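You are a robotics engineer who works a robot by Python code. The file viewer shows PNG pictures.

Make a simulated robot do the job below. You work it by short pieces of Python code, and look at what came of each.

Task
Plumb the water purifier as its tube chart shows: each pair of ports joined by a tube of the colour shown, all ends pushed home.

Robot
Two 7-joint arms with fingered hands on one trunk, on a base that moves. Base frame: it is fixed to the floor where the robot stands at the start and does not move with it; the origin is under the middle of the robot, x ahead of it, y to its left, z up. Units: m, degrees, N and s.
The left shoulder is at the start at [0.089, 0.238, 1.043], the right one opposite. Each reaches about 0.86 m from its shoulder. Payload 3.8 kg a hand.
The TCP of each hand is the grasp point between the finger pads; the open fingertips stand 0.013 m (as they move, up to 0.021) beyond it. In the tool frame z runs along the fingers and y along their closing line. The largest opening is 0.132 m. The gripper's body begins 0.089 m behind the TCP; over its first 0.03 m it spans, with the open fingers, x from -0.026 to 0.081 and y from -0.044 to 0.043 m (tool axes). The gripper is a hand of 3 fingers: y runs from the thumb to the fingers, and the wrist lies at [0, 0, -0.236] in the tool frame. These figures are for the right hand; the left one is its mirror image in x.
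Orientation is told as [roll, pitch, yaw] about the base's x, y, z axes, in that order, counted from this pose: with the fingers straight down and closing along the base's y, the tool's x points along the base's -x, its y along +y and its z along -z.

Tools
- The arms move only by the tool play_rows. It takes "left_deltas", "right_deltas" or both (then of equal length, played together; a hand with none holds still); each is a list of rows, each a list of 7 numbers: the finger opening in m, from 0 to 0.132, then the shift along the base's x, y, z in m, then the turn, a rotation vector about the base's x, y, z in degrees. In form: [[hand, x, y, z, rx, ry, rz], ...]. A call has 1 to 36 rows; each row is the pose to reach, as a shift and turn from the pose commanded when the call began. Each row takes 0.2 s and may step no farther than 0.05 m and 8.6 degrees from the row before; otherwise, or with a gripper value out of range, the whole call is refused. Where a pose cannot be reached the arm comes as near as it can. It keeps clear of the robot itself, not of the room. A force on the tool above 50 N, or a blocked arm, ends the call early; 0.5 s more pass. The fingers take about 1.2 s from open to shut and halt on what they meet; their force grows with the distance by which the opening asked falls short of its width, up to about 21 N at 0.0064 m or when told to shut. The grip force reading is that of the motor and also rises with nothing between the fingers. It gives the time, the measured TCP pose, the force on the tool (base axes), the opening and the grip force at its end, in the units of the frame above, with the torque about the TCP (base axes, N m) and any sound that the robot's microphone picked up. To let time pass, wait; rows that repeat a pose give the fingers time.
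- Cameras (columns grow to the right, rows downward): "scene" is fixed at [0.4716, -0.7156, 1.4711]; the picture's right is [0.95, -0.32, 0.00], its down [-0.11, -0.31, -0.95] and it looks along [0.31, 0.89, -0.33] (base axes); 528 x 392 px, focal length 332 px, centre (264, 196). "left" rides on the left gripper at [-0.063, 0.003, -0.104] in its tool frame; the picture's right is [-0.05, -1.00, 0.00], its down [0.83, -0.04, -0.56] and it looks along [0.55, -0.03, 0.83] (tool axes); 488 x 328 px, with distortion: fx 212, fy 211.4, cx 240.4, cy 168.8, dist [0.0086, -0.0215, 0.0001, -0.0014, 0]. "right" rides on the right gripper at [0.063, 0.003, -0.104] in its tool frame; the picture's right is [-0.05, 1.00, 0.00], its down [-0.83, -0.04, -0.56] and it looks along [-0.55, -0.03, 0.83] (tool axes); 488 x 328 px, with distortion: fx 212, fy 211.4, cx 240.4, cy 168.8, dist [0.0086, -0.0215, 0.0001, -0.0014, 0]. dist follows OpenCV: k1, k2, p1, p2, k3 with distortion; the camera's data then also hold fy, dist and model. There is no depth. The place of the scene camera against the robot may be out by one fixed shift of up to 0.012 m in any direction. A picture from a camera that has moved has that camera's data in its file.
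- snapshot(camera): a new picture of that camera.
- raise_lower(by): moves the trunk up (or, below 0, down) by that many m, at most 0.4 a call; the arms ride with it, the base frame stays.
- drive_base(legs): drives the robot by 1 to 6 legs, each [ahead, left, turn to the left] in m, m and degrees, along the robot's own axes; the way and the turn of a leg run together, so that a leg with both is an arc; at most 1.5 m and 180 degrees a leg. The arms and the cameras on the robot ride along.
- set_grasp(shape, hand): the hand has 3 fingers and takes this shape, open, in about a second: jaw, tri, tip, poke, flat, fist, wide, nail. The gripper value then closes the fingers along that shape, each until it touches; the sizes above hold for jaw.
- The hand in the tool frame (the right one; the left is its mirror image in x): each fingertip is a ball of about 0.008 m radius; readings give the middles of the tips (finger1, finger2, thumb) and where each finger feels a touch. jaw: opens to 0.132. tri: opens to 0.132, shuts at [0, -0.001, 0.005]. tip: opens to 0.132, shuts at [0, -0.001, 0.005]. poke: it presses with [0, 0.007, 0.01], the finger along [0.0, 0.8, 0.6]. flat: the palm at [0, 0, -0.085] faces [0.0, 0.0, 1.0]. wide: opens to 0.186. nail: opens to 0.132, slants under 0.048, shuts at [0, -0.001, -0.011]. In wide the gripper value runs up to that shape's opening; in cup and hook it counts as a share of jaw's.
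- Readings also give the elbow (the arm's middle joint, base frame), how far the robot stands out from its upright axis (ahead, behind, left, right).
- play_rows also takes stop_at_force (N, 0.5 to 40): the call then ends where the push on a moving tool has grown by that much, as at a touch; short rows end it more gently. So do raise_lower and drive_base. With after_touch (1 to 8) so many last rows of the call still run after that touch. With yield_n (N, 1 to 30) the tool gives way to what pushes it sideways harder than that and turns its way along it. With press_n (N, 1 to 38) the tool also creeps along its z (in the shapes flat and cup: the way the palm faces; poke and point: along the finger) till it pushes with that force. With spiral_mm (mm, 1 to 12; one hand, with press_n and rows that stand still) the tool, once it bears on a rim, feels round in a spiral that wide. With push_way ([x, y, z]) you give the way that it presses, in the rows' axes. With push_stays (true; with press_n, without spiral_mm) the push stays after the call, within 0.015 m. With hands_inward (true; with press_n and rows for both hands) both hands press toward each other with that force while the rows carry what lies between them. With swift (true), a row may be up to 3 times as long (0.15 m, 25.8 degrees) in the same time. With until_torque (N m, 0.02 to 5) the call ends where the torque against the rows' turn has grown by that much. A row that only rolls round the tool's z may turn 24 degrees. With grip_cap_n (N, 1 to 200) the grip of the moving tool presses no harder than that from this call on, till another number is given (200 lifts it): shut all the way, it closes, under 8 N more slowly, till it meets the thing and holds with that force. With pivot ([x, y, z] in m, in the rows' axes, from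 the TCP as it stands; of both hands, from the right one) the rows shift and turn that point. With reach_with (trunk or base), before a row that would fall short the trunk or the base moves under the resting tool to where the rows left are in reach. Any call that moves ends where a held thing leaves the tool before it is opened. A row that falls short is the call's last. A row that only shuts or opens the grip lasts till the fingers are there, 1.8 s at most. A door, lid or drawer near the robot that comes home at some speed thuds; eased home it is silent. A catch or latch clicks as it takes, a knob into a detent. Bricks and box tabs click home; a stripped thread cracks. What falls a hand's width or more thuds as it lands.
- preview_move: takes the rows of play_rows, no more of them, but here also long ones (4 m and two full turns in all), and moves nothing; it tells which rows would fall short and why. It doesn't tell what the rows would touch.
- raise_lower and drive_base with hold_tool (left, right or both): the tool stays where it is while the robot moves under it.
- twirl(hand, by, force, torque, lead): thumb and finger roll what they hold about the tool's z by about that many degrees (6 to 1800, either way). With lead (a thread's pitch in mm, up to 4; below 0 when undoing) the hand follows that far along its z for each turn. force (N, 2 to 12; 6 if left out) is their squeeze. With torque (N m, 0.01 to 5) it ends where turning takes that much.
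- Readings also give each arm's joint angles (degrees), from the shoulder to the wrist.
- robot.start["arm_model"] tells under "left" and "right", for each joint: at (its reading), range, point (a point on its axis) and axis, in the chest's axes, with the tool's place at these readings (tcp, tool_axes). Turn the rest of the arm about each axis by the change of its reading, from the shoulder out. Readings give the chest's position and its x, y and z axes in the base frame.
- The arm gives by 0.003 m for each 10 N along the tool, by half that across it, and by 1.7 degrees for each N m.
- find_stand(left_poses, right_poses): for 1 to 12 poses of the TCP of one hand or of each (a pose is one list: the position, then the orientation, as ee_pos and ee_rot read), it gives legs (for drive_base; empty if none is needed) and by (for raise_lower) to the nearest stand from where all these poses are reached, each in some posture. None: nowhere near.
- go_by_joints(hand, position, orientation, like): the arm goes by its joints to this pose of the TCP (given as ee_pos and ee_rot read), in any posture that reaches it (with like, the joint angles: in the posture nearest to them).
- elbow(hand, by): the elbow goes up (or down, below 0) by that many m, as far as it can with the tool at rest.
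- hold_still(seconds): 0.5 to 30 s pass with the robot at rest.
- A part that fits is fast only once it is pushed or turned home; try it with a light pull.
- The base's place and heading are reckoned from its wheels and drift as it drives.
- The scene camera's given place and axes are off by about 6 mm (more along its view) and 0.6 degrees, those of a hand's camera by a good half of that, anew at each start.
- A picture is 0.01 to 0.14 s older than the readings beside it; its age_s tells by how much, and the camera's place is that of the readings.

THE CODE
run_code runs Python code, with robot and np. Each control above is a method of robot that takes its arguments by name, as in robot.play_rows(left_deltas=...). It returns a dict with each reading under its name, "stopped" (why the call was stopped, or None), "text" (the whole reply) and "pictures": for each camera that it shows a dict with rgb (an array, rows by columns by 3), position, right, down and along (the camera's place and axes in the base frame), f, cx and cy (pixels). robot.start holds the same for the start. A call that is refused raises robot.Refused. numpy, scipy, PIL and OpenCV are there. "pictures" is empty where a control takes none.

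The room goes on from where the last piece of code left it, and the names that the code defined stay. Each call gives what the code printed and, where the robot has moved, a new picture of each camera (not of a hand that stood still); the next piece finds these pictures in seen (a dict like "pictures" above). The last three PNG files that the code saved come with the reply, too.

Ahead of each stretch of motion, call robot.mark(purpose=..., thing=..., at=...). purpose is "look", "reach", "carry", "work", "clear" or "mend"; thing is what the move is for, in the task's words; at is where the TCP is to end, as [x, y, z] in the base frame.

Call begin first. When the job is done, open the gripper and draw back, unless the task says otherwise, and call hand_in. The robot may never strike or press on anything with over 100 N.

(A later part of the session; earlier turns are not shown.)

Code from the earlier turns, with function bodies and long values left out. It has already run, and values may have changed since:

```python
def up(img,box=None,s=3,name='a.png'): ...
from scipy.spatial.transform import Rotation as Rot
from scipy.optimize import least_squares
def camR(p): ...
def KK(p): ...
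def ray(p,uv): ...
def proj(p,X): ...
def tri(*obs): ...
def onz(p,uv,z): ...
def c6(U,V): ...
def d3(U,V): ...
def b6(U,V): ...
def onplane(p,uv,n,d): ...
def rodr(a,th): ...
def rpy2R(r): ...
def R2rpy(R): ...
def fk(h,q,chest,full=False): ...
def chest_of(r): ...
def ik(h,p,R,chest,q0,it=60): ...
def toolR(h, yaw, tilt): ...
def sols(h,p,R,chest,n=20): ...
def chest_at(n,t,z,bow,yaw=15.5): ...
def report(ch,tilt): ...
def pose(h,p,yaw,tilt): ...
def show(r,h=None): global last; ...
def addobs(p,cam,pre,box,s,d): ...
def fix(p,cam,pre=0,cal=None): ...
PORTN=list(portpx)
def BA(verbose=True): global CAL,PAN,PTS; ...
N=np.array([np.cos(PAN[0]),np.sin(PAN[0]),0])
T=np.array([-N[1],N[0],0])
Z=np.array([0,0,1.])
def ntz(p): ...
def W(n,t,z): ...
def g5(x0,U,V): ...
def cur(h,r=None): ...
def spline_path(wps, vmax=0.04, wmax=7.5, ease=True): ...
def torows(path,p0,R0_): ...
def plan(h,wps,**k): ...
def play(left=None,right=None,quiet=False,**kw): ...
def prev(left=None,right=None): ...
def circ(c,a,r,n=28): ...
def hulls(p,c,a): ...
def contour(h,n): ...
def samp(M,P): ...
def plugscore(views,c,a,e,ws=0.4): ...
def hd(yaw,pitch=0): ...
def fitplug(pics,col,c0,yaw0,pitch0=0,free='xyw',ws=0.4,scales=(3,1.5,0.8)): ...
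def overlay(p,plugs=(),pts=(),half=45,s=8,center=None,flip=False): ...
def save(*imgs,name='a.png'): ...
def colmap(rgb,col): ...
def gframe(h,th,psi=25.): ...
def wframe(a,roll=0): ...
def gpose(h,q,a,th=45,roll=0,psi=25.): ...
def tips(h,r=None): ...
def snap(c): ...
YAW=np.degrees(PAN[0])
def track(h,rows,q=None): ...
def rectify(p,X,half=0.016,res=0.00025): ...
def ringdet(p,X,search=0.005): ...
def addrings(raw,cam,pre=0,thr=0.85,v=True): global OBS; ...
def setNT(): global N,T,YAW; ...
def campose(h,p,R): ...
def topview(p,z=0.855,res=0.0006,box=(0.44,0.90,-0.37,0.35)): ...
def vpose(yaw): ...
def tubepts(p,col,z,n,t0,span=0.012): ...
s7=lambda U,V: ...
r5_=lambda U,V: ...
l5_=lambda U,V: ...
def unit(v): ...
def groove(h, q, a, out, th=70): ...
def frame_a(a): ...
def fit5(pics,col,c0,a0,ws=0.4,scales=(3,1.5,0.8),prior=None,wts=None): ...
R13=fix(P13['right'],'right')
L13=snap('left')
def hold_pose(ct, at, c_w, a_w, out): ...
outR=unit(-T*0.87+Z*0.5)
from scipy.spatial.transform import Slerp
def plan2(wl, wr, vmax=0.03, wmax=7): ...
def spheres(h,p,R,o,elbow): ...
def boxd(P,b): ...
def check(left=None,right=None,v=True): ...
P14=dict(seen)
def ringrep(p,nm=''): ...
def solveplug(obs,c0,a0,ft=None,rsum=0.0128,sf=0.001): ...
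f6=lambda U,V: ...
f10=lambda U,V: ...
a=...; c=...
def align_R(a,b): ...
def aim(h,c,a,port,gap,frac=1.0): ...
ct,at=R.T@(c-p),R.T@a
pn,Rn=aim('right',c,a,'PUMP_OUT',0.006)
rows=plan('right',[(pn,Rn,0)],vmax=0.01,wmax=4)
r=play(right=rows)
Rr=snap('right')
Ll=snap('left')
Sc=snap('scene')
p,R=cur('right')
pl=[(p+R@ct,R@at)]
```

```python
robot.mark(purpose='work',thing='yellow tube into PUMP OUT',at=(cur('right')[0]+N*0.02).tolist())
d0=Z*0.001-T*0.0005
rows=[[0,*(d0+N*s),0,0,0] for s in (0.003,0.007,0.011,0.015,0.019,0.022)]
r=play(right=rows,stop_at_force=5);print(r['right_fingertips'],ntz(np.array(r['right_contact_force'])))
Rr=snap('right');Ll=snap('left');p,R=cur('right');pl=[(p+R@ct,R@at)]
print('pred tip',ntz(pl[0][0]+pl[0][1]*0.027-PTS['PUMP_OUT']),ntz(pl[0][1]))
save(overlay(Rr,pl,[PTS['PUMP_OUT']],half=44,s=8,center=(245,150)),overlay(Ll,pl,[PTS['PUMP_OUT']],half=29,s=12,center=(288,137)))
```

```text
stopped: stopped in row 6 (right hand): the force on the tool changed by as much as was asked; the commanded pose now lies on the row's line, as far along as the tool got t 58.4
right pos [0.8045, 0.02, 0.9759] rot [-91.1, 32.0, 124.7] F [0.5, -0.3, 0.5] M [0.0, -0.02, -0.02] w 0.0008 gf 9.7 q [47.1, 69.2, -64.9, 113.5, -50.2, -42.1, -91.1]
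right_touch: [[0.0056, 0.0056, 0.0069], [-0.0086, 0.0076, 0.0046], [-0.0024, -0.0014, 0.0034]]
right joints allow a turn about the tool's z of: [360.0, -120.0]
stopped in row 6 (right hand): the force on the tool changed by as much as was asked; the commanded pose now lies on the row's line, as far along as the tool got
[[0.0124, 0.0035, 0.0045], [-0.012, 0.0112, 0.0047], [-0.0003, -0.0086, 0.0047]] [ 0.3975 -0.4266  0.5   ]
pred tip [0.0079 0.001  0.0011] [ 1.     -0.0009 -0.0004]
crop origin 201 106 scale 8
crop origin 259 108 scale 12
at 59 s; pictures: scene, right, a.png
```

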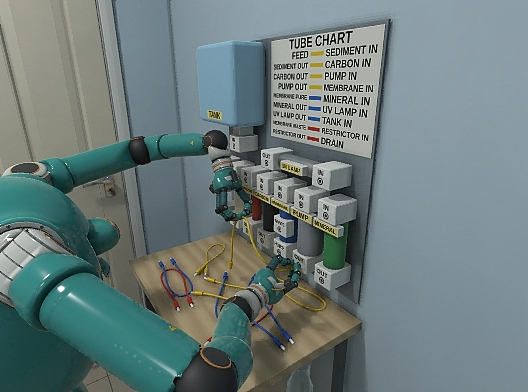

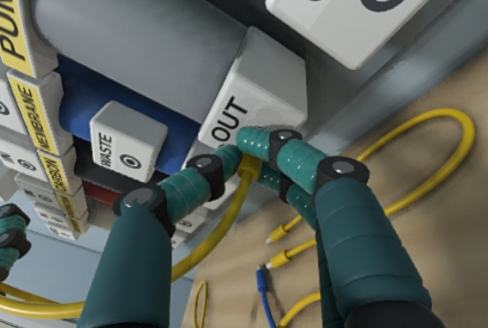

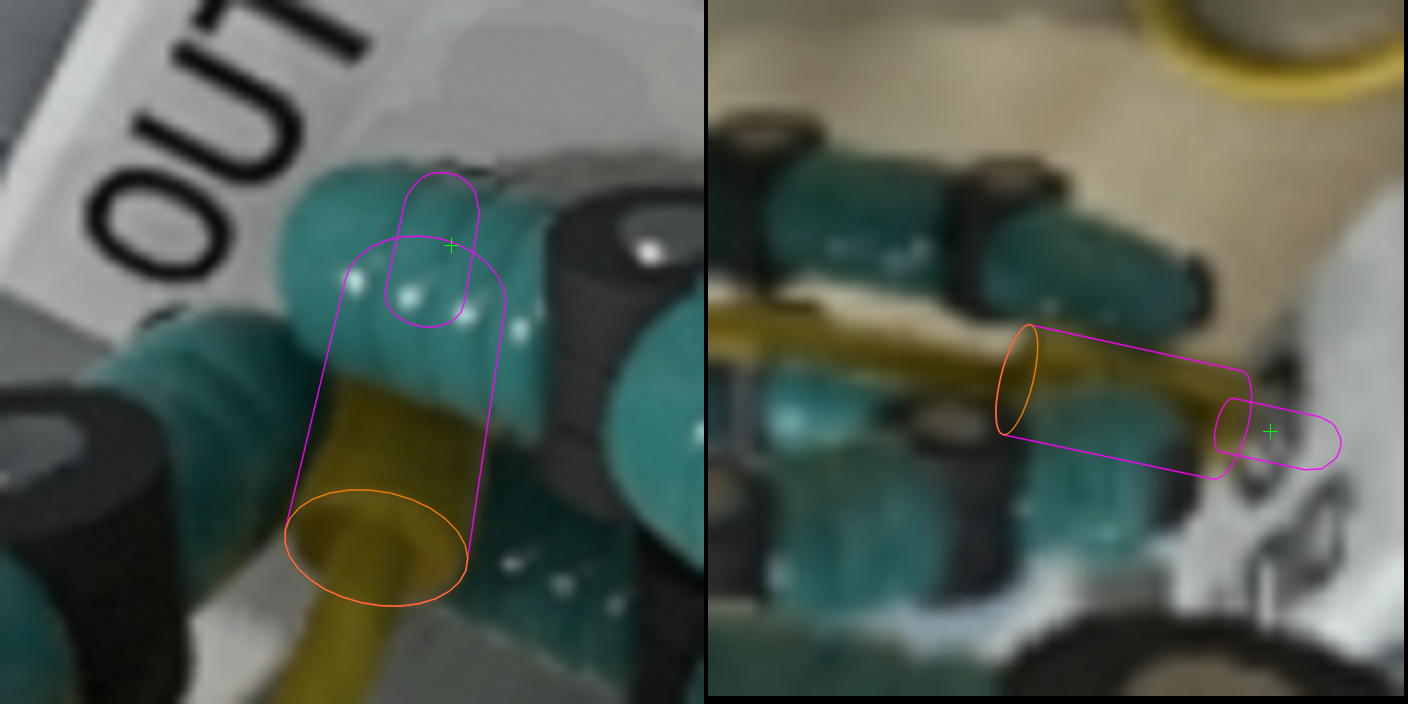

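```python
def status(h,port,other=None):
    p,R=cur(h);pl=[(p+R@ct,R@at)]
    print('pred tip',ntz(pl[0][0]+pl[0][1]*0.027-PTS[port]),'F',ntz(np.array(last[h+'_contact_force'])).round(1),last[h+'_fingertips'])
    return pl
r=play(right=[[0,0,0,0,0,0,0]]*4,press_n=14,push_way=N.tolist(),grip_cap_n=14)
Rr=snap('right');Ll=snap('left');pl=status('right','PUMP_OUT')
save(overlay(Rr,pl,[PTS['PUMP_OUT']],half=44,s=8,center=(245,150)),overlay(Ll,pl,[PTS['PUMP_OUT']],half=29,s=12,center=(288,137)))
```

```text
stopped: None t 60.4
right pos [0.8074, 0.0198, 0.9746] rot [-91.0, 31.9, 125.0] F [-10.5, -4.1, 2.6] M [0.02, 0.03, -0.06] w 0.0019 gf 14.2 q [47.3, 68.7, -64.8, 112.5, -50.4, -41.3, -90.7]
left_mean force: [-0.14, -0.56, -0.24]
right_mean force: [-7.62, -3.04, 1.96]
right_touch: [[0.0055, 0.0051, 0.0073], [-0.0083, 0.0082, 0.0041], [-0.0014, -0.0019, 0.0041]]
right joints allow a turn about the tool's z of: [360.0, -120.0]
pred tip [ 0.0106  0.0002 -0.0003] F [-11.2  -1.    2.6] [[0.0114, 0.0027, 0.0031], [-0.0114, 0.0103, 0.0044], [-0.0003, -0.0085, 0.003]]
crop origin 201 106 scale 8
crop origin 259 108 scale 12
at 61 s; pictures: scene, a.png
```

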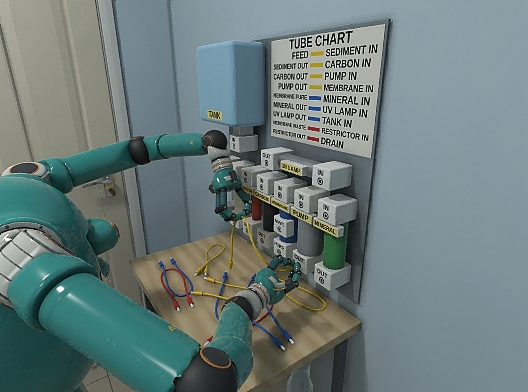

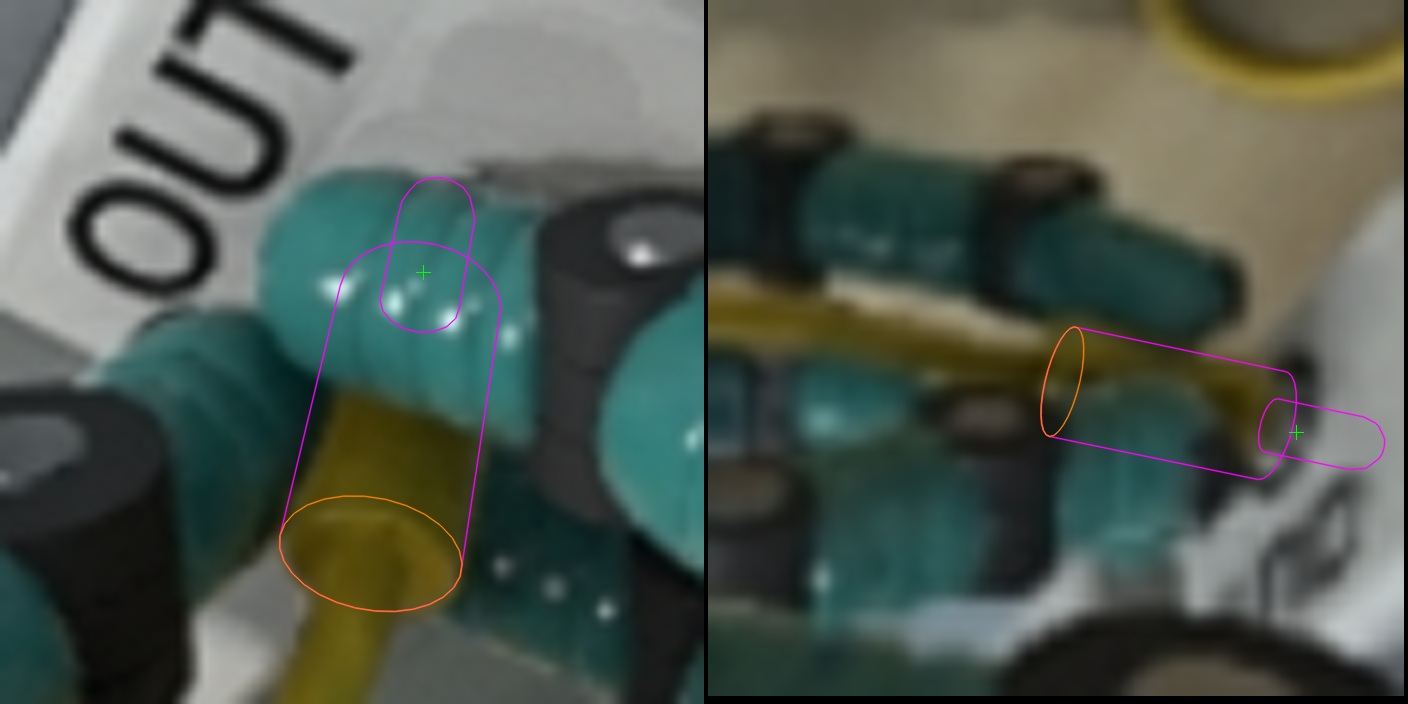

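```python
r=play(right=[[0,0,0,0,0,0,0]]*8,press_n=20,push_way=N.tolist(),grip_cap_n=18)
Rr=snap('right');Ll=snap('left');pl=status('right','PUMP_OUT')
save(overlay(Rr,pl,[PTS['PUMP_OUT']],half=44,s=8,center=(245,150)),overlay(Ll,pl,[PTS['PUMP_OUT']],half=29,s=12,center=(288,137)))
```

```text
stopped: None t 62.3
right pos [0.8144, 0.0246, 0.9747] rot [-91.0, 31.9, 125.1] F [-15.1, -4.3, 2.9] M [-0.03, -0.01, -0.03] w 0.003 gf 17.6 q [48.2, 67.7, -64.6, 110.5, -50.3, -39.9, -90.3]
left_mean force: [0.12, -0.22, -0.45]
right_mean force: [-12.36, -4.76, 2.83]
right_touch: [[0.0064, 0.0026, 0.0014], [-0.0067, 0.0083, 0.0015], [0.0005, -0.0023, 0.0019]]
right joints allow a turn about the tool's z of: [360.0, -120.0]
heard: snap
pred tip [ 0.0187  0.0029 -0.0002] F [-15.7   0.    2.9] [[0.0116, -0.001, -0.0005], [-0.0124, 0.0073, 0.0041], [-0.0003, -0.0068, 0.0018]]
crop origin 201 106 scale 8
crop origin 259 108 scale 12
at 62 s; pictures: scene, right, a.png
```

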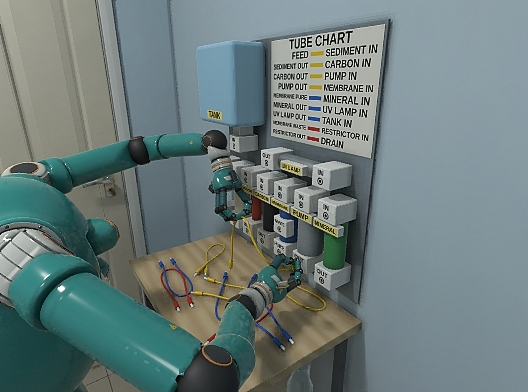

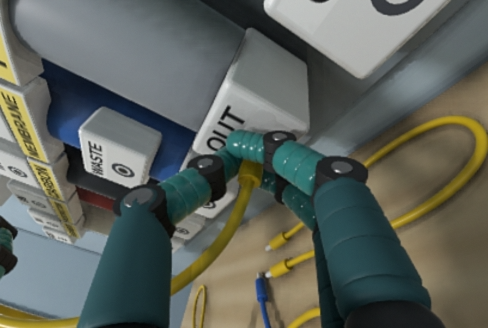

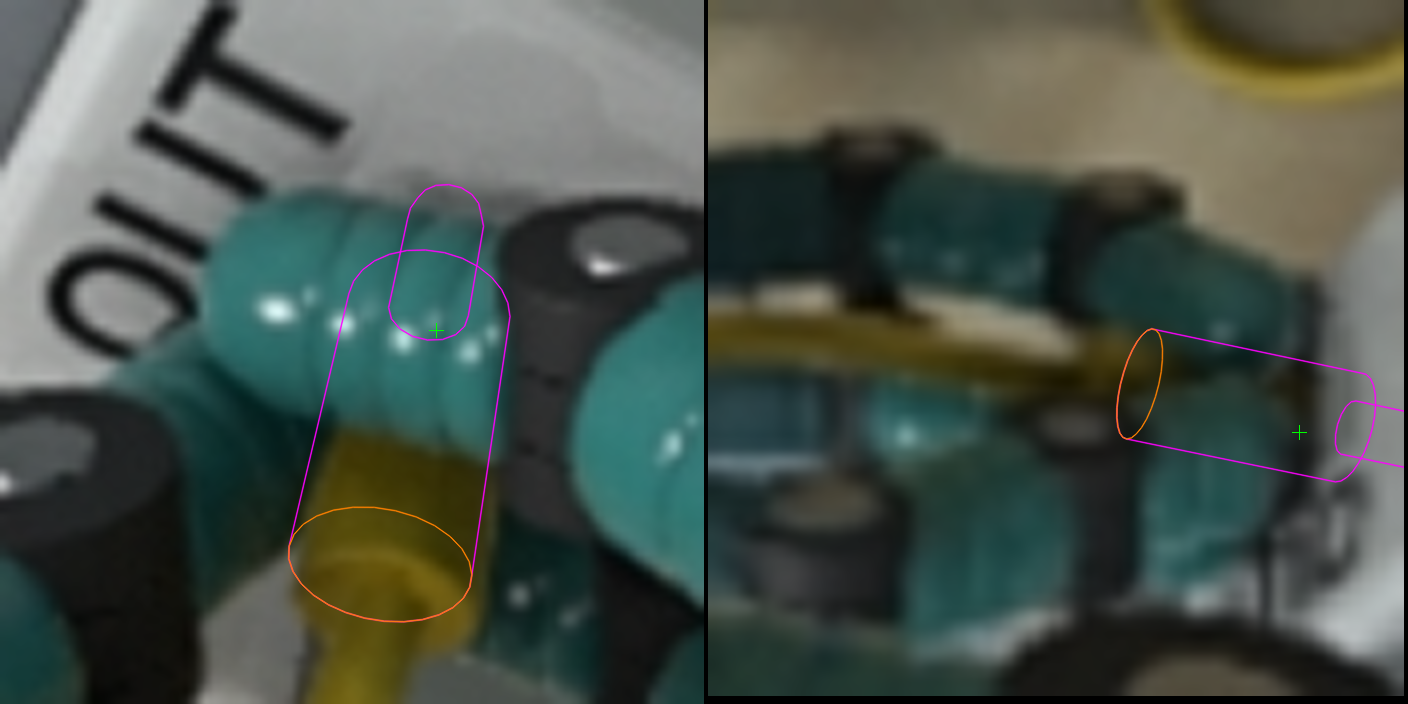

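```python
r=play(right=[[0,0,0,0,0,0,0]]*5,press_n=4,push_way=(-N).tolist(),grip_cap_n=12)
Rr=snap('right');Ll=snap('left');pl=status('right','PUMP_OUT')
home=[(PTS['PUMP_OUT']-N*0.013,N)]
save(overlay(Rr,home,[PTS['PUMP_OUT']],half=44,s=8,center=(245,150)),overlay(Ll,home,[PTS['PUMP_OUT']],half=29,s=12,center=(288,137)))
```

```text
stopped: None t 63.5
right pos [0.8137, 0.0236, 0.9752] rot [-91.1, 31.9, 124.7] F [4.6, 4.4, 1.5] M [0.02, -0.02, 0.03] w 0.0001 gf 12.1 q [47.6, 68.2, -64.4, 111.7, -50.4, -40.8, -90.8]
left_mean force: [0.14, -0.36, -0.49]
right_mean force: [0.16, 2.42, 1.5]
right_touch: [[0.0059, 0.005, 0.0036], [-0.0073, 0.0086, 0.0028], [0.0004, -0.0004, 0.0013]]
right joints allow a turn about the tool's z of: [360.0, -120.0]
pred tip [0.0177 0.002  0.0004] F [5.6 3.  1.5] [[0.0121, -0.0008, 0.0023], [-0.0124, 0.0097, 0.0053], [-0.0001, -0.0064, 0.0035]]
crop origin 201 106 scale 8
crop origin 259 108 scale 12
at 64 s; pictures: scene, right, a.png
```

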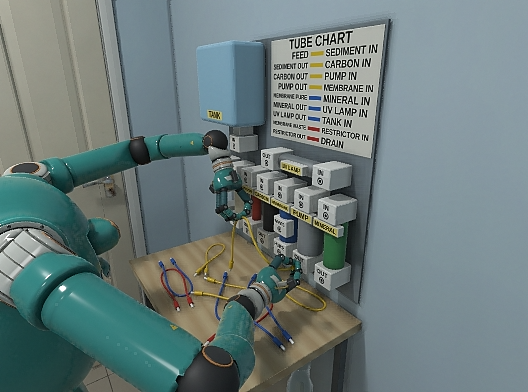

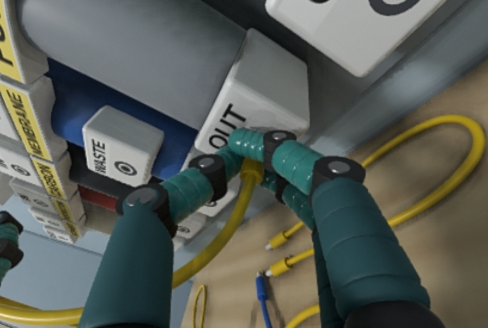

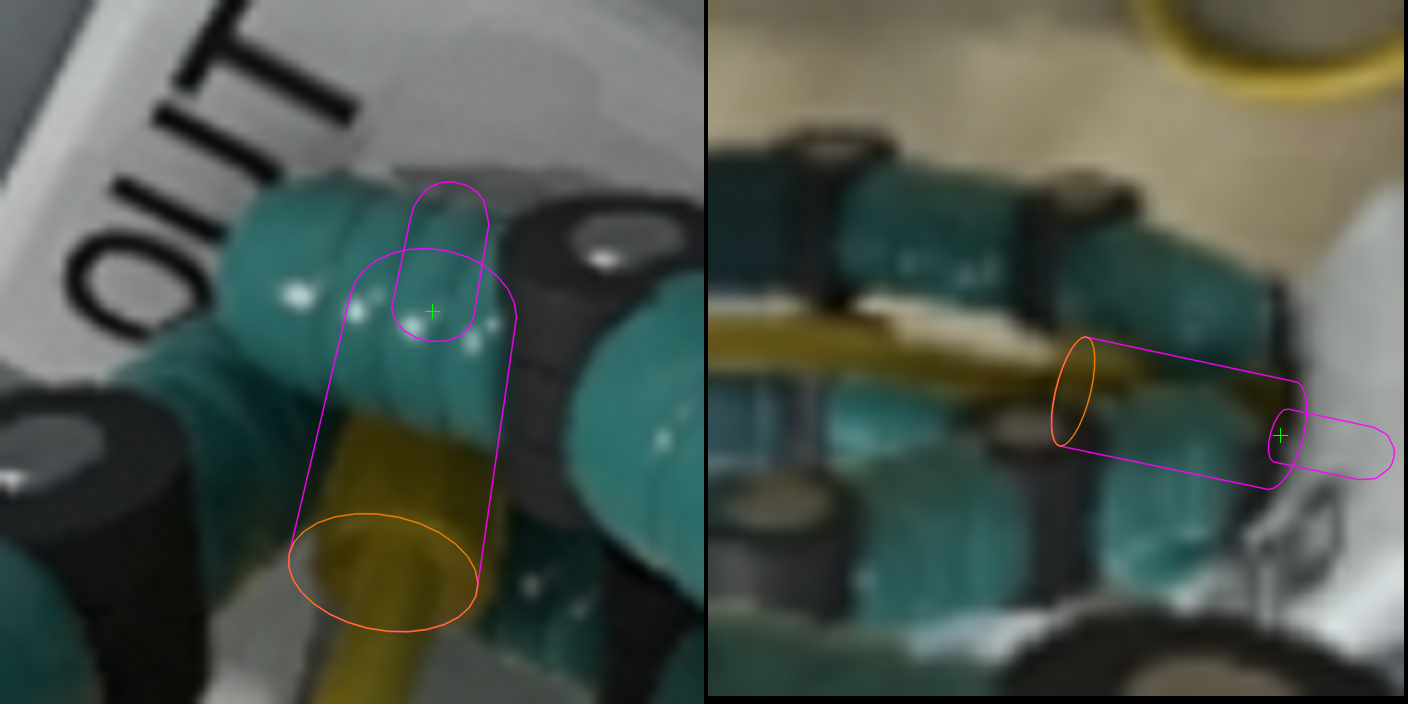

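```python
DONE={'PUMP_OUT':'yellow'}
p0,R=cur('right');pl0,Rl0=cur('left')
RL=rodr(T,np.radians(-12))@rodr(N,np.radians(-45))@vpose(YAW+180);pL=W(0.715,-0.095,1.12)
print(ntz(RL[:,2]),ntz(-RL[:,0]))
aA=unit(W(-0.25,0,-0.97));pg,Rg=groove('right',W(0.645,-0.105,0.965),aA,unit(-T-N*0.3),th=65)
robot.mark(purpose='clear',thing='yellow tube at PUMP OUT',at=(pg-T*0.09).tolist())
r=play(right=[[0.02,*(-N*0.002),0,0,0],[0.035,*(-N*0.006),0,0,0]])
p0,R=cur('right')
sl=lambda A,B,f:Slerp([0,1],Rot.from_matrix([A,B]))(f).as_matrix()
rowsL,rowsR=plan2([(pl0+(pL-pl0)*0.15,sl(Rl0,RL,0.15),0),(pL,RL,0)],[(p0-N*0.035+outR*0.045,R,0.04),(pg-T*0.085+Z*0.01,Rg,0.04)],vmax=0.03,wmax=7.5)
check(rowsL,rowsR);prev(left=rowsL,right=rowsR)
```

```text
[ 0.147  -0.7071 -0.6917] [-0.9781 -0.     -0.2079]
stopped: None t 64.5
right pos [0.8062, 0.0193, 0.975] rot [-91.1, 31.9, 124.7] F [0.4, -0.3, -0.2] M [0.04, 0.03, -0.02] w 0.0358 gf 0.1 q [46.8, 68.9, -64.5, 113.1, -50.4, -41.7, -91.1]
right_touch: [[0.0162, 0.0276, 0.0155], -, -]
right joints allow a turn about the tool's z of: [360.0, -120.0]
left end q [104.  44. -72.  88. -70.  49. 149.] ok True min|j6| 49.0 {'tank': (0.02, 'wrist', 4)} {}
right end q [  82.   74.  -69.  100.  117.  -75. -120.] ok True min|j6| 42.0 {'low': (0.021, 'kn', 0)} {'low': (0.012, 'tip', 0)}
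rows 20 hand-hand (0.1, 'kn', 'body', 17) TCP dist max/end 0.195 0.185
20 rows: every row is in reach
left fingertips at the last pose, as now bent (base frame): [[0.699, 0.106, 1.129], [0.721, 0.112, 1.134], [0.709, 0.121, 1.121]]
right fingertips at the last pose, as now bent (base frame): [[0.644, -0.014, 0.977], [0.647, 0.008, 0.985], [0.698, -0.004, 0.969]]
at 65 s; pictures: scene, right
```

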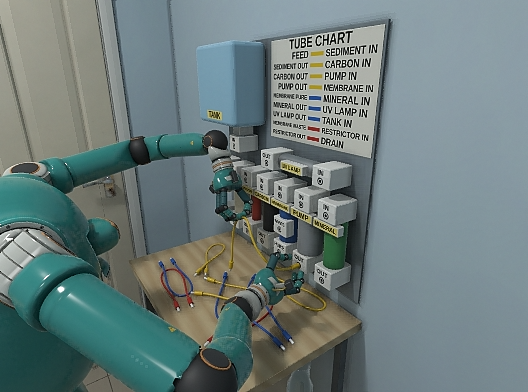

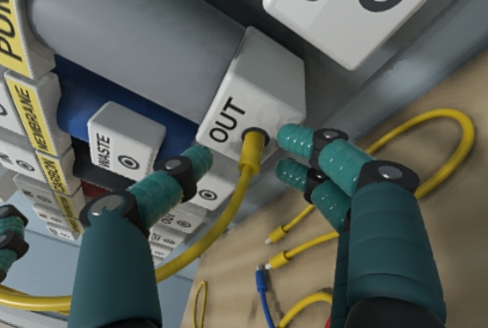

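```python
rowsL,rowsR=plan2([(pl0+(pL-pl0)*0.15,sl(Rl0,RL,0.15),0),(pL,RL,0)],[(p0-N*0.04+outR*0.045,R,0.04),(pg-T*0.095-N*0.015+Z*0.01,Rg,0.04)],vmax=0.03,wmax=7.5)
robot.mark(purpose='reach',thing='other end of the yellow tube',at=pg.tolist())
r=play(left=rowsL,right=rowsR);print(r['left_fingertips'])
```

```text
stopped: None t 69.0
left pos [0.7137, 0.1067, 1.1211] rot [45.2, 12.0, -163.9] F [0.1, -0.3, -0.7] M [0.03, -0.02, -0.02] w 0.0003 gf 6.0 q [103.8, 43.8, -71.8, 88.4, -69.4, 49.2, 149.4]
right pos [0.6621, -0.0182, 0.9788] rot [14.8, -20.6, 84.1] F [-0.1, -0.5, -0.8] M [-0.03, 0.0, 0.01] w 0.0388 gf 0.0 q [80.0, 76.9, -66.8, 103.5, 116.7, -74.6, -120.1]
left joints allow a turn about the tool's z of: [320.0, -100.0]
right joints allow a turn about the tool's z of: [320.0, -50.0]
[[-0.0118, 0.005, -0.0113], [0.0128, 0.0069, -0.0084], [-0.0006, -0.009, -0.0104]]
at 69 s; pictures: scene, right, left
```

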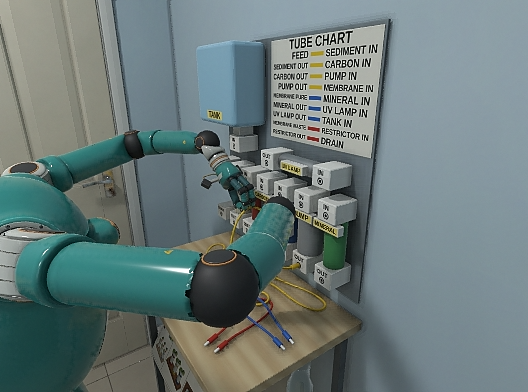

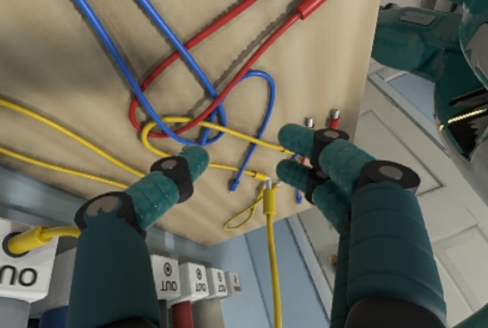

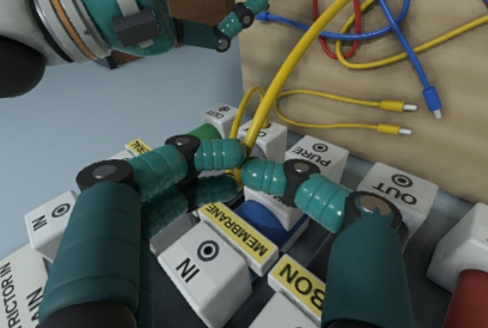

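```python
P15=dict(seen)
addrings(P15['left'],'left',thr=0.93,v=False);addrings(P15['right'],'right',thr=0.93,v=False)
Rr=snap('right');Sc=snap('scene')
def guess1(p,rear,tip,a_hint):
    # plug pose from one view: rear-face and tip pixels, depth from length, tilt nearest to a_hint
    o,d1=ray(p,rear);_,d2=ray(p,tip)
    s=least_squares(lambda x:np.r_[(np.linalg.norm(d2*x[1]-d1*x[0])-0.04)*1e3,(unit(d2*x[1]-d1*x[0])-a_hint)*3],[0.15,0.16]).x
    a=unit(d2*s[1]-d1*s[0]);return o+d1*s[0]+a*0.013,a
save(overlay(Rr,half=30,s=10,center=(269,197)),overlay(Sc,half=30,s=10,center=(235,240)))
```

```text
crop origin 239 167 scale 10
crop origin 205 210 scale 10
at 70 s; pictures: a.png
```

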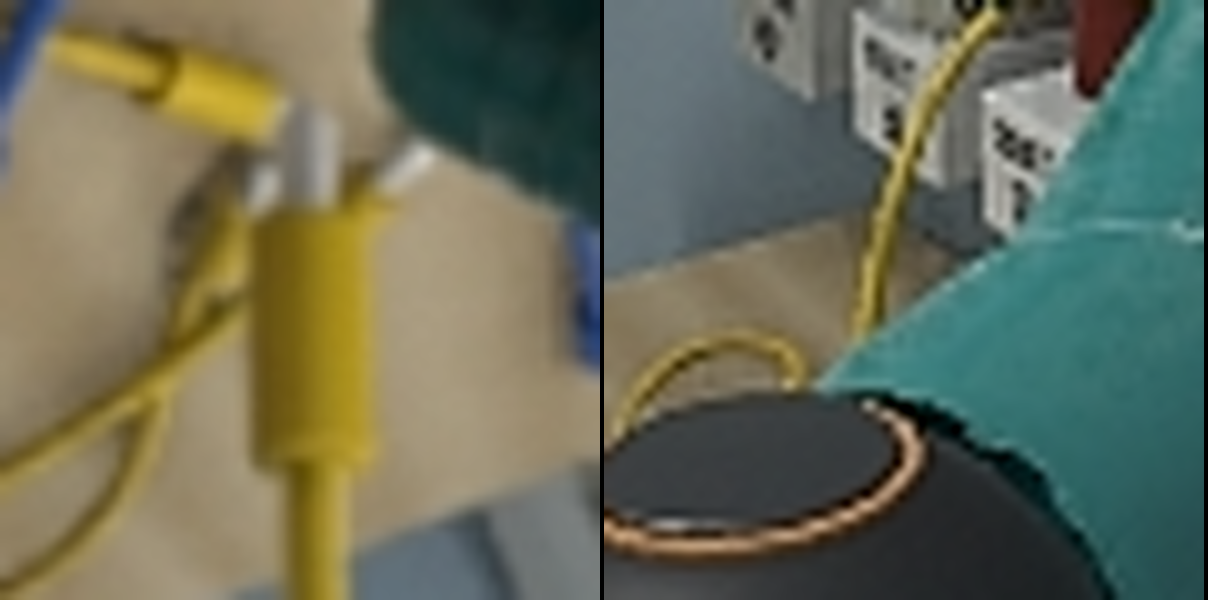

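```python
c,a=guess1(Rr,(239+31.7,167+45.2),(239+31.0,167+10.5),aA);print(ntz(c),ntz(a))
c,a,s=fit5([Rr],'yellow',c,a,scales=(1.2,0.8));print(ntz(c),ntz(a),s,np.linalg.norm(c-Rr['position']))
Ll=snap('left')
print('scene',proj(Sc,[c-a*0.013,c-a*0.04]),'left',proj(Ll,[c-a*0.013,c-a*0.04]))
for uv in [(231.5,242),(233,232)]:
    o,d=ray(Sc,uv);best=min((np.linalg.norm(np.cross(c-a*s_-o,d)),s_) for s_ in np.arange(0,0.12,0.002));print(best)
save(overlay(Rr,[(c,a)],half=30,s=10),overlay(Sc,[(c,a)],[c-a*0.05],half=30,s=10,center=(235,245)))
```

```text
[ 0.6321 -0.092   0.9604] [-0.3188  0.0146 -0.9477]
[ 0.6326 -0.0871  0.9582] [-0.3582 -0.4701 -0.8066] 0.297 0.23204272590488442
scene [[224.8745 264.4758]
 [225.4205 254.7673]] left [[400.6579 -30.9726]
 [407.7841 -11.8135]]
(np.float64(0.01526738367595297), np.float64(0.076))
(np.float64(0.018076937183132056), np.float64(0.106))
crop origin 240 170 scale 10
crop origin 205 215 scale 10
at 70 s; pictures: a.png
```

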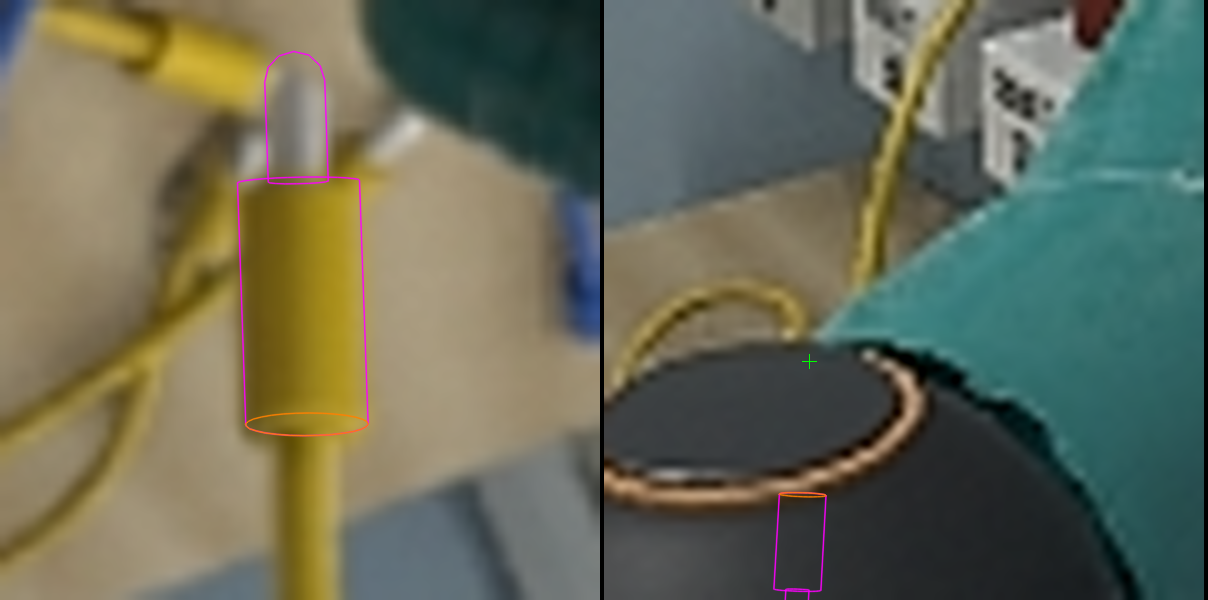

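```python
R15=Rr;c=W(0.6322,-0.090,0.9595);a=unit(W(-0.32,0,-0.95));outA=unit(-T-N*0.4)
pg,Rg=groove('right',c-a*0.003,a,outA,th=67)
check(None,plan('right',[(pg,Rg,0.03)]))
rows=plan('right',[(pg+unit(outA-a*(a@outA))*0.03,Rg,0.036)],vmax=0.025)
robot.mark(purpose='reach',thing='other end of the yellow tube',at=pg.tolist())
r=play(right=rows)
Rr=snap('right')
save(overlay(Rr,[(c,a)],half=45,s=8))
```

```text
right end q [  87.   60.  -71.  100.  112.  -74. -100.] ok True min|j6| 74.0 {} {}
rows 4 hand-hand (0.011, 'kn', 'body', 3) TCP dist max/end 0.188 0.175
stopped: None t 71.0
right pos [0.634, 0.0573, 0.9699] rot [18.1, -15.0, 79.6] F [-0.5, 0.3, -0.4] M [-0.01, 0.0, 0.0] w 0.0363 gf 0.1 q [86.1, 65.0, -70.6, 103.4, 113.0, -75.1, -102.4]
right joints allow a turn about the tool's z of: [310.0, -70.0]
crop origin 202 133 scale 8
at 71 s; pictures: scene, right, a.png
```

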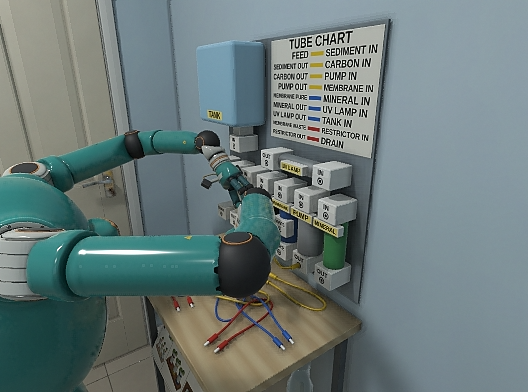

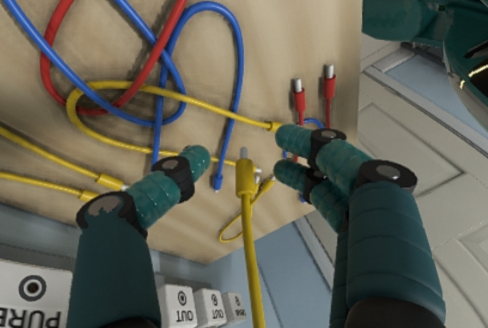

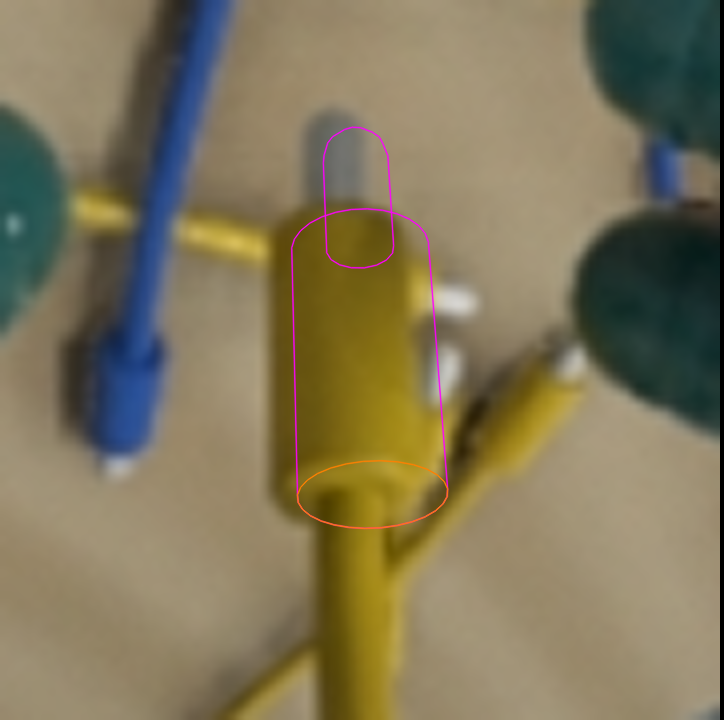

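```python
Rr=snap('right')
c1,a1,s=fit5([Rr,R15],'yellow',c+N*0.0015,a,scales=(2,1,0.8));print(ntz(c1),ntz(a1),s)
c2,a2,s=fit5([Rr],'yellow',c1,a1,scales=(1.2,0.8),prior=lambda cc,aa:0.5*np.sum((aa-a)**2));print(ntz(c2),ntz(a2),s)
save(overlay(Rr,[(c1,a1)],half=40,s=8),overlay(Rr,[(c2,a2)],half=40,s=8))
```

```text
[ 0.6326 -0.0942  0.9616] [-0.3173  0.1544 -0.9357] 0.213
[ 0.6336 -0.0884  0.957 ] [-0.3561  0.0194 -0.9343] 0.177
crop origin 206 138 scale 8
crop origin 205 138 scale 8
at 71 s; pictures: a.png
```

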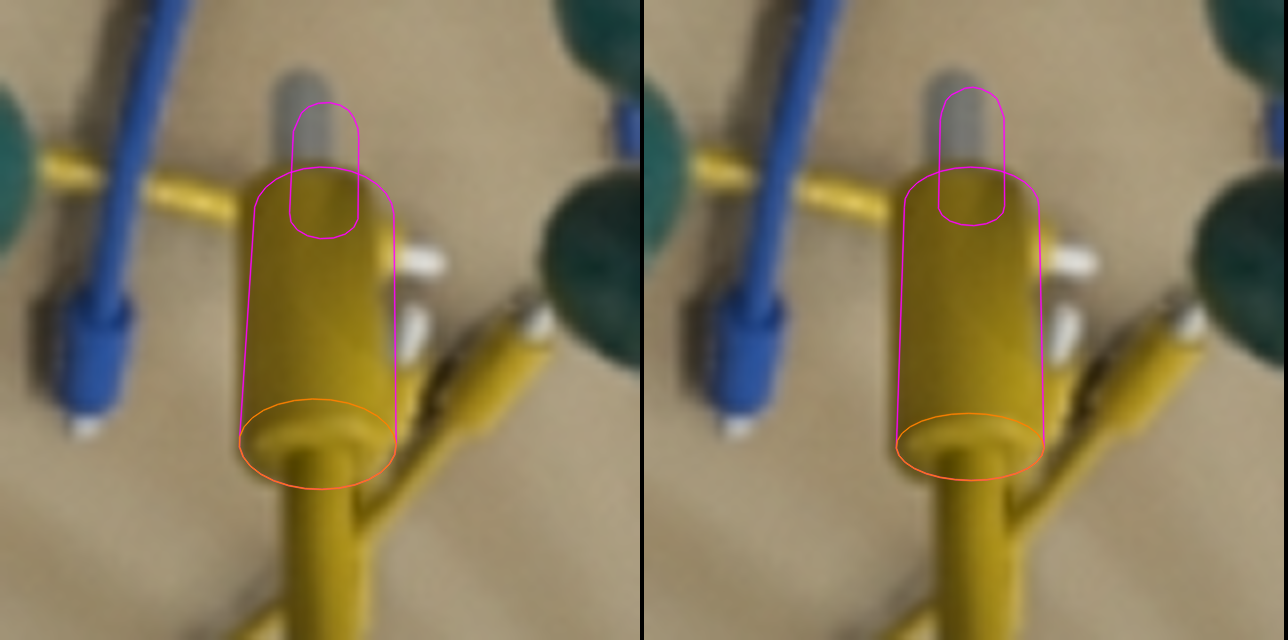

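```python
def colmap(rgb,col):
    f=rgb.astype(float);r,g,b=f[...,0],f[...,1],f[...,2]
    if col=='blue': return (np.clip(b-g,-20,60)*0.8-np.clip(r,0,150)*0.6)/100
    if col=='red': return (np.clip(r-g,0,70)*0.7-np.clip(b,0,130)*0.6)/100
    if col=='yellow': return (np.clip(r-b,-20,80)*0.35-np.clip(b,0,130)*0.9)/100
    if col=='white': return np.clip(1-np.abs(r-b)/(f.mean(2)*0.3+12),0,1)*np.clip(f.min(2)/80,0,1)*0.6
c2,a2,s=fit5([Rr],'yellow',c+N*0.0015,a,scales=(2,1.2,0.8),prior=lambda cc,aa:0.3*np.sum((aa-a)**2));print(ntz(c2),ntz(a2),s)
c1,a1,s=fit5([Rr,R15],'yellow',c2,a2,scales=(1.2,0.8));print(ntz(c1),ntz(a1),s)
save(overlay(Rr,[(c2,a2)],half=40,s=6),overlay(Rr,[(c1,a1)],half=40,s=6),overlay(R15,[(c1,a1)],half=30,s=8))
```

```text
[ 0.6339 -0.0909  0.9581] [-0.3402 -0.0193 -0.9402] 0.417
[ 0.6322 -0.099   0.9643] [-0.2567  0.176  -0.9503] 0.395
crop origin 204 137 scale 6
crop origin 205 138 scale 6
crop origin 240 171 scale 8
at 71 s; pictures: a.png
```

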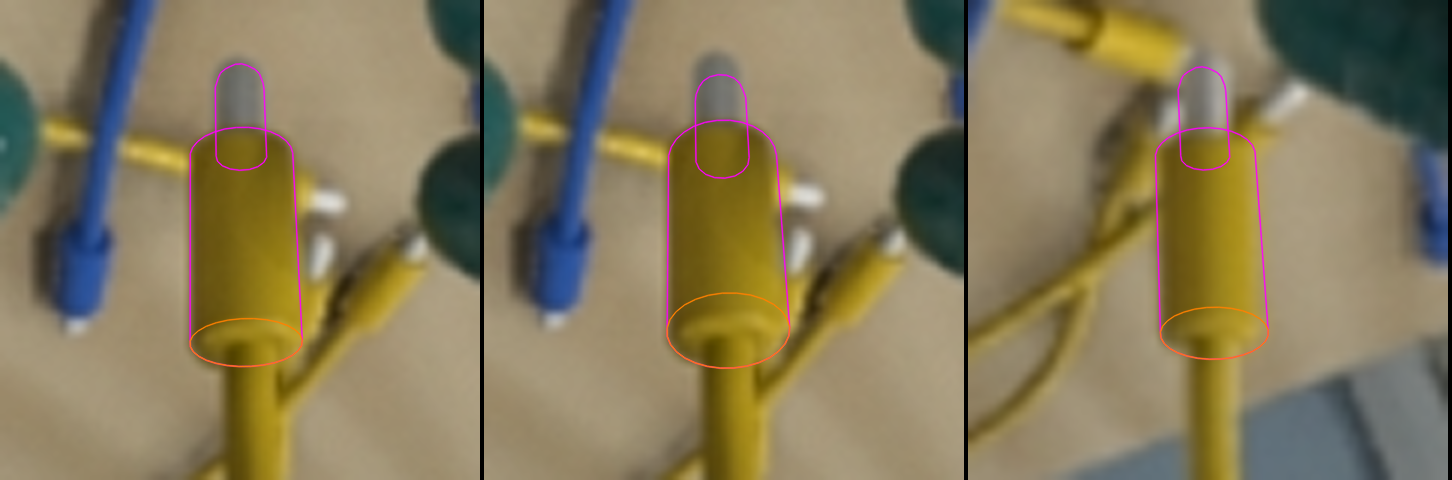

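```python
cB_=W(0.6192,0.1157,0.9511);aB_=unit(W(0.093,0.038,-0.995))
cc,aa,s=fit5([R13,L13],'yellow',cB_,aB_,scales=(1.2,0.8));print('two views',np.linalg.norm(cc-R13['position']),ntz(aa),s)
for SR in (0.0062,0.0065,0.0068):
    c3,a3,s=fit5([R13],'yellow',cc,aa,scales=(1.2,0.8),prior=lambda c_,a_:0.3*np.sum((a_-aa)**2));print(SR,np.linalg.norm(c3-R13['position']),ntz(a3),s)
    c3,a3,s=fit5([Rr],'yellow',c2,a2,scales=(1.2,0.8),prior=lambda c_,a_:0.3*np.sum((a_-a)**2));print('   now',ntz(c3),ntz(a3),s)
SR=0.0065
```

```text
two views 0.14868746628398652 [ 0.1293 -0.0535 -0.9902] 0.406
0.0062 0.1486338305634049 [ 0.1252  0.0305 -0.9917] 0.433
   now [ 0.6337 -0.0932  0.9598] [-0.3486 -0.0373 -0.9365] 0.411
0.0065 0.1483300926231406 [ 0.1185  0.0156 -0.9928] 0.447
   now [ 0.6339 -0.091   0.9581] [-0.3402 -0.0211 -0.9401] 0.417
0.0068 0.15214388761733955 [ 0.1069 -0.0255 -0.9939] 0.46
   now [ 0.6341 -0.0887  0.9566] [-0.3393 -0.0237 -0.9404] 0.415
at 71 s; pictures: none, as the robot has not moved
```

```python
c,a=c2,a2
pg,Rg=groove('right',c-a*0.003,a,outA,th=66);pg=pg-Rg[:,0]*0.001
rows=plan('right',[(pg,Rg,0.024)],vmax=0.015,wmax=4);check(None,rows)
# plan the carry beforehand
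ct=np.array([0.0,0.003,0.007]);at=unit([0.36,0.05,0.93]);outR=unit(-T*0.7+Z*0.7)
pR,RR=hold_pose(ct,at,PTS['MEM_IN']-N*0.05,N,('right',outR))
pl0,Rl0=cur('left');pL=W(0.725,0.005,1.175);RL=rodr(N,np.radians(-12))@Rl0
print(proj(campose('left',pL,RL),[PTS['MEM_IN']-N*0.05,PTS['MEM_IN']]))
r=play(right=rows+[[0.012]+rows[-1][1:],[0]+rows[-1][1:],[0]+rows[-1][1:]],grip_cap_n=10);print(r['right_fingertips'])
Rr=snap('right');p,R=cur('right')
save(overlay(Rr,[(c,a)],tips('right'),half=44,s=8,center=(245,155)))
```

```text
right end q [  87.   59.  -71.   99.  112.  -75. -101.] ok True min|j6| 75.0 {} {}
rows 4 hand-hand (0.009, 'kn', 'body', 3) TCP dist max/end 0.177 0.175
[[200.5687 116.391 ]
 [209.7136 153.2826]]
stopped: None t 73.8
right pos [0.6363, 0.0871, 0.9658] rot [18.6, -15.1, 78.8] F [0.1, 0.4, 0.5] M [0.01, 0.01, 0.02] w 0.0076 gf 0.0 q [87.4, 59.9, -72.1, 99.7, 112.5, -74.1, -100.8]
left_mean force: [-0.14, -0.44, -0.59]
right_mean force: [0.12, -0.01, 0.01]
right joints allow a turn about the tool's z of: [300.0, -70.0]
[[0.0127, 0.0139, 0.0045], [-0.0122, 0.0061, 0.0047], [0.0006, -0.0145, 0.0036]]
crop origin 201 111 scale 8
at 74 s; pictures: scene, right, a.png
```

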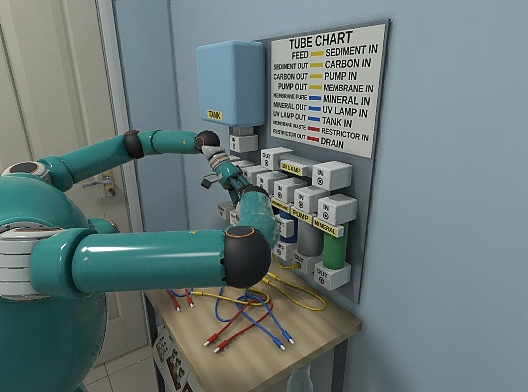

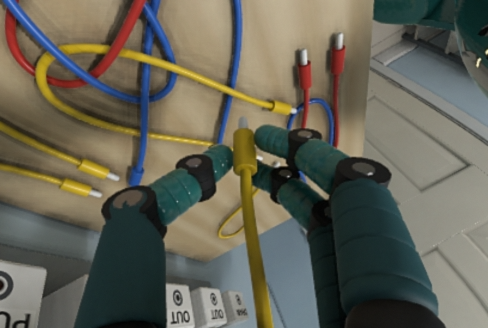

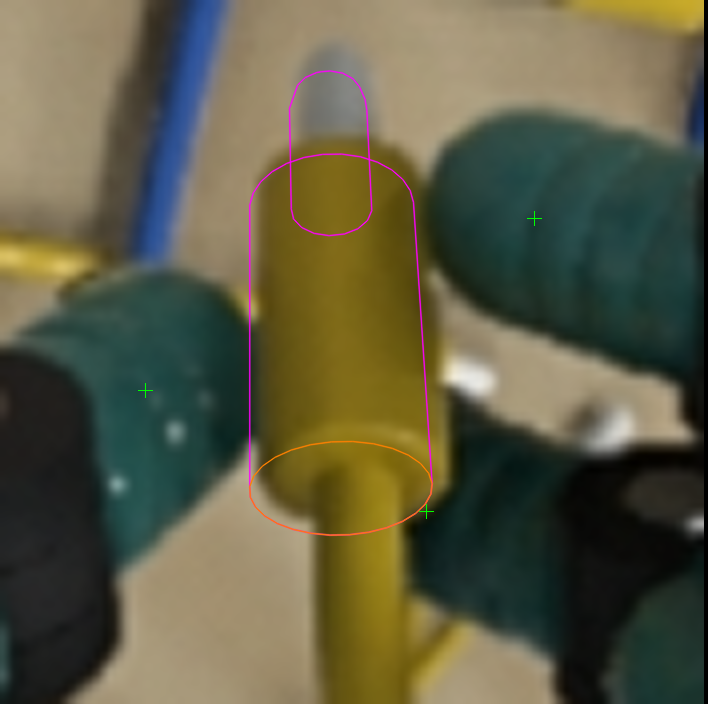

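```python
dd=R[:,0]*0.002
r=play(right=[[0,*dd,0,0,0]]*4);print(r['right_fingertips'])
Rr=snap('right');p,R=cur('right')
save(overlay(Rr,[(c,a)],tips('right'),half=44,s=8,center=(245,155)))
```

```text
stopped: None t 74.9
right pos [0.6347, 0.085, 0.9661] rot [18.6, -15.1, 78.8] F [0.0, 0.3, 0.0] M [0.0, 0.03, -0.03] w 0.0039 gf 10.3 q [87.3, 60.1, -72.1, 99.9, 112.5, -74.0, -100.8]
left_mean force: [-0.14, -0.39, -1.03]
right_mean force: [-0.21, -0.01, 0.3]
right_touch: [[0.0094, 0.0081, 0.0067], -, [0.0008, -0.0036, 0.003]]
right joints allow a turn about the tool's z of: [310.0, -70.0]
[[0.012, 0.0135, 0.0046], [-0.0119, -0.0011, 0.0029], [0.0002, -0.0107, 0.0032]]
crop origin 201 111 scale 8
at 75 s; pictures: scene, right, a.png
```

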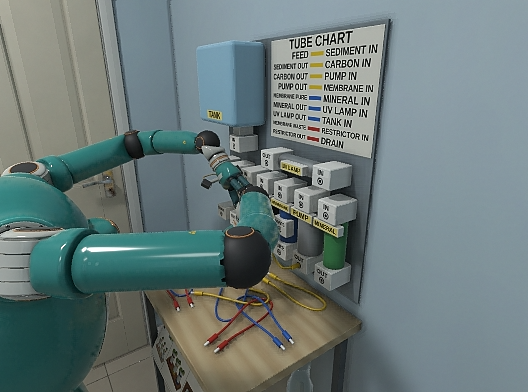

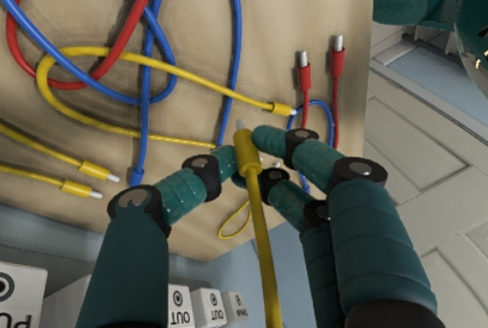

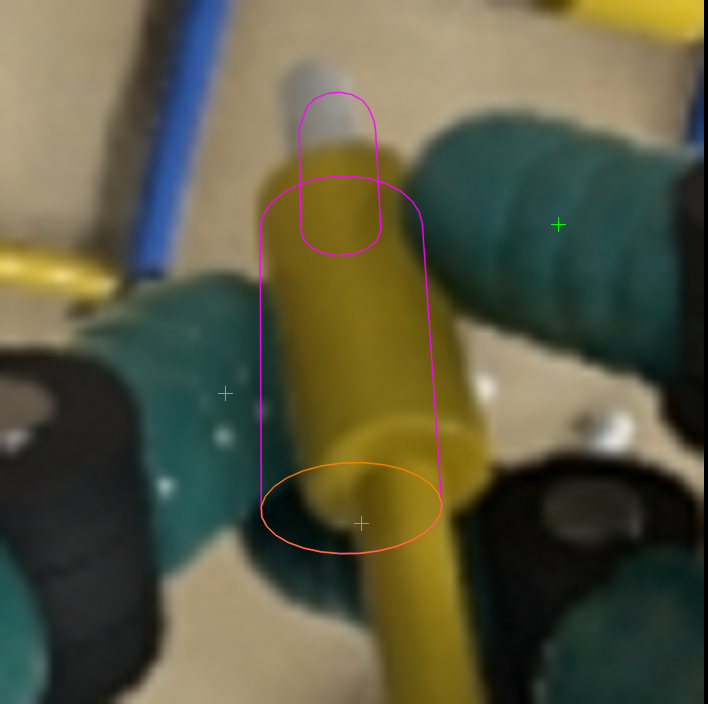

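```python
tp=tips('right')
c3,a3=solveplug([(Rr,'rear',(201+396/8,111+478/8),0.5),(Rr,'tip',(201+311/8,111+60/8),0.7)],c,a,[tp[0],tp[2]],rsum=0.0135)
print(R.T@(c3-p),R.T@a3)
c4,a4,s=fit5([Rr],'yellow',c3,a3,scales=(1.2,0.8));print(R.T@(c4-p),R.T@a4,s,[np.linalg.norm(np.cross(t-c4,a4)).round(4) for t in tp])
print('planned',R.T@(c-p),R.T@a)
save(overlay(Rr,[(c3,a3)],tp,half=44,s=7,center=(245,155)),overlay(Rr,[(c4,a4)],tp,half=44,s=7,center=(245,155)))
```

```text
res [ 0.2 -0.   0.2 -0.   1.1 -0. ]
[ 0.008  -0.0003 -0.0012] [ 0.3584 -0.1153  0.9264]
[ 0.0007 -0.0001  0.0115] [ 0.442  -0.1611  0.8824] 0.355 [np.float64(0.0187), np.float64(0.008), np.float64(0.0122)]
planned [-0.0006 -0.0018  0.0083] [0.4119 0.0031 0.9112]
crop origin 201 111 scale 7
crop origin 201 111 scale 7
at 75 s; pictures: a.png
```

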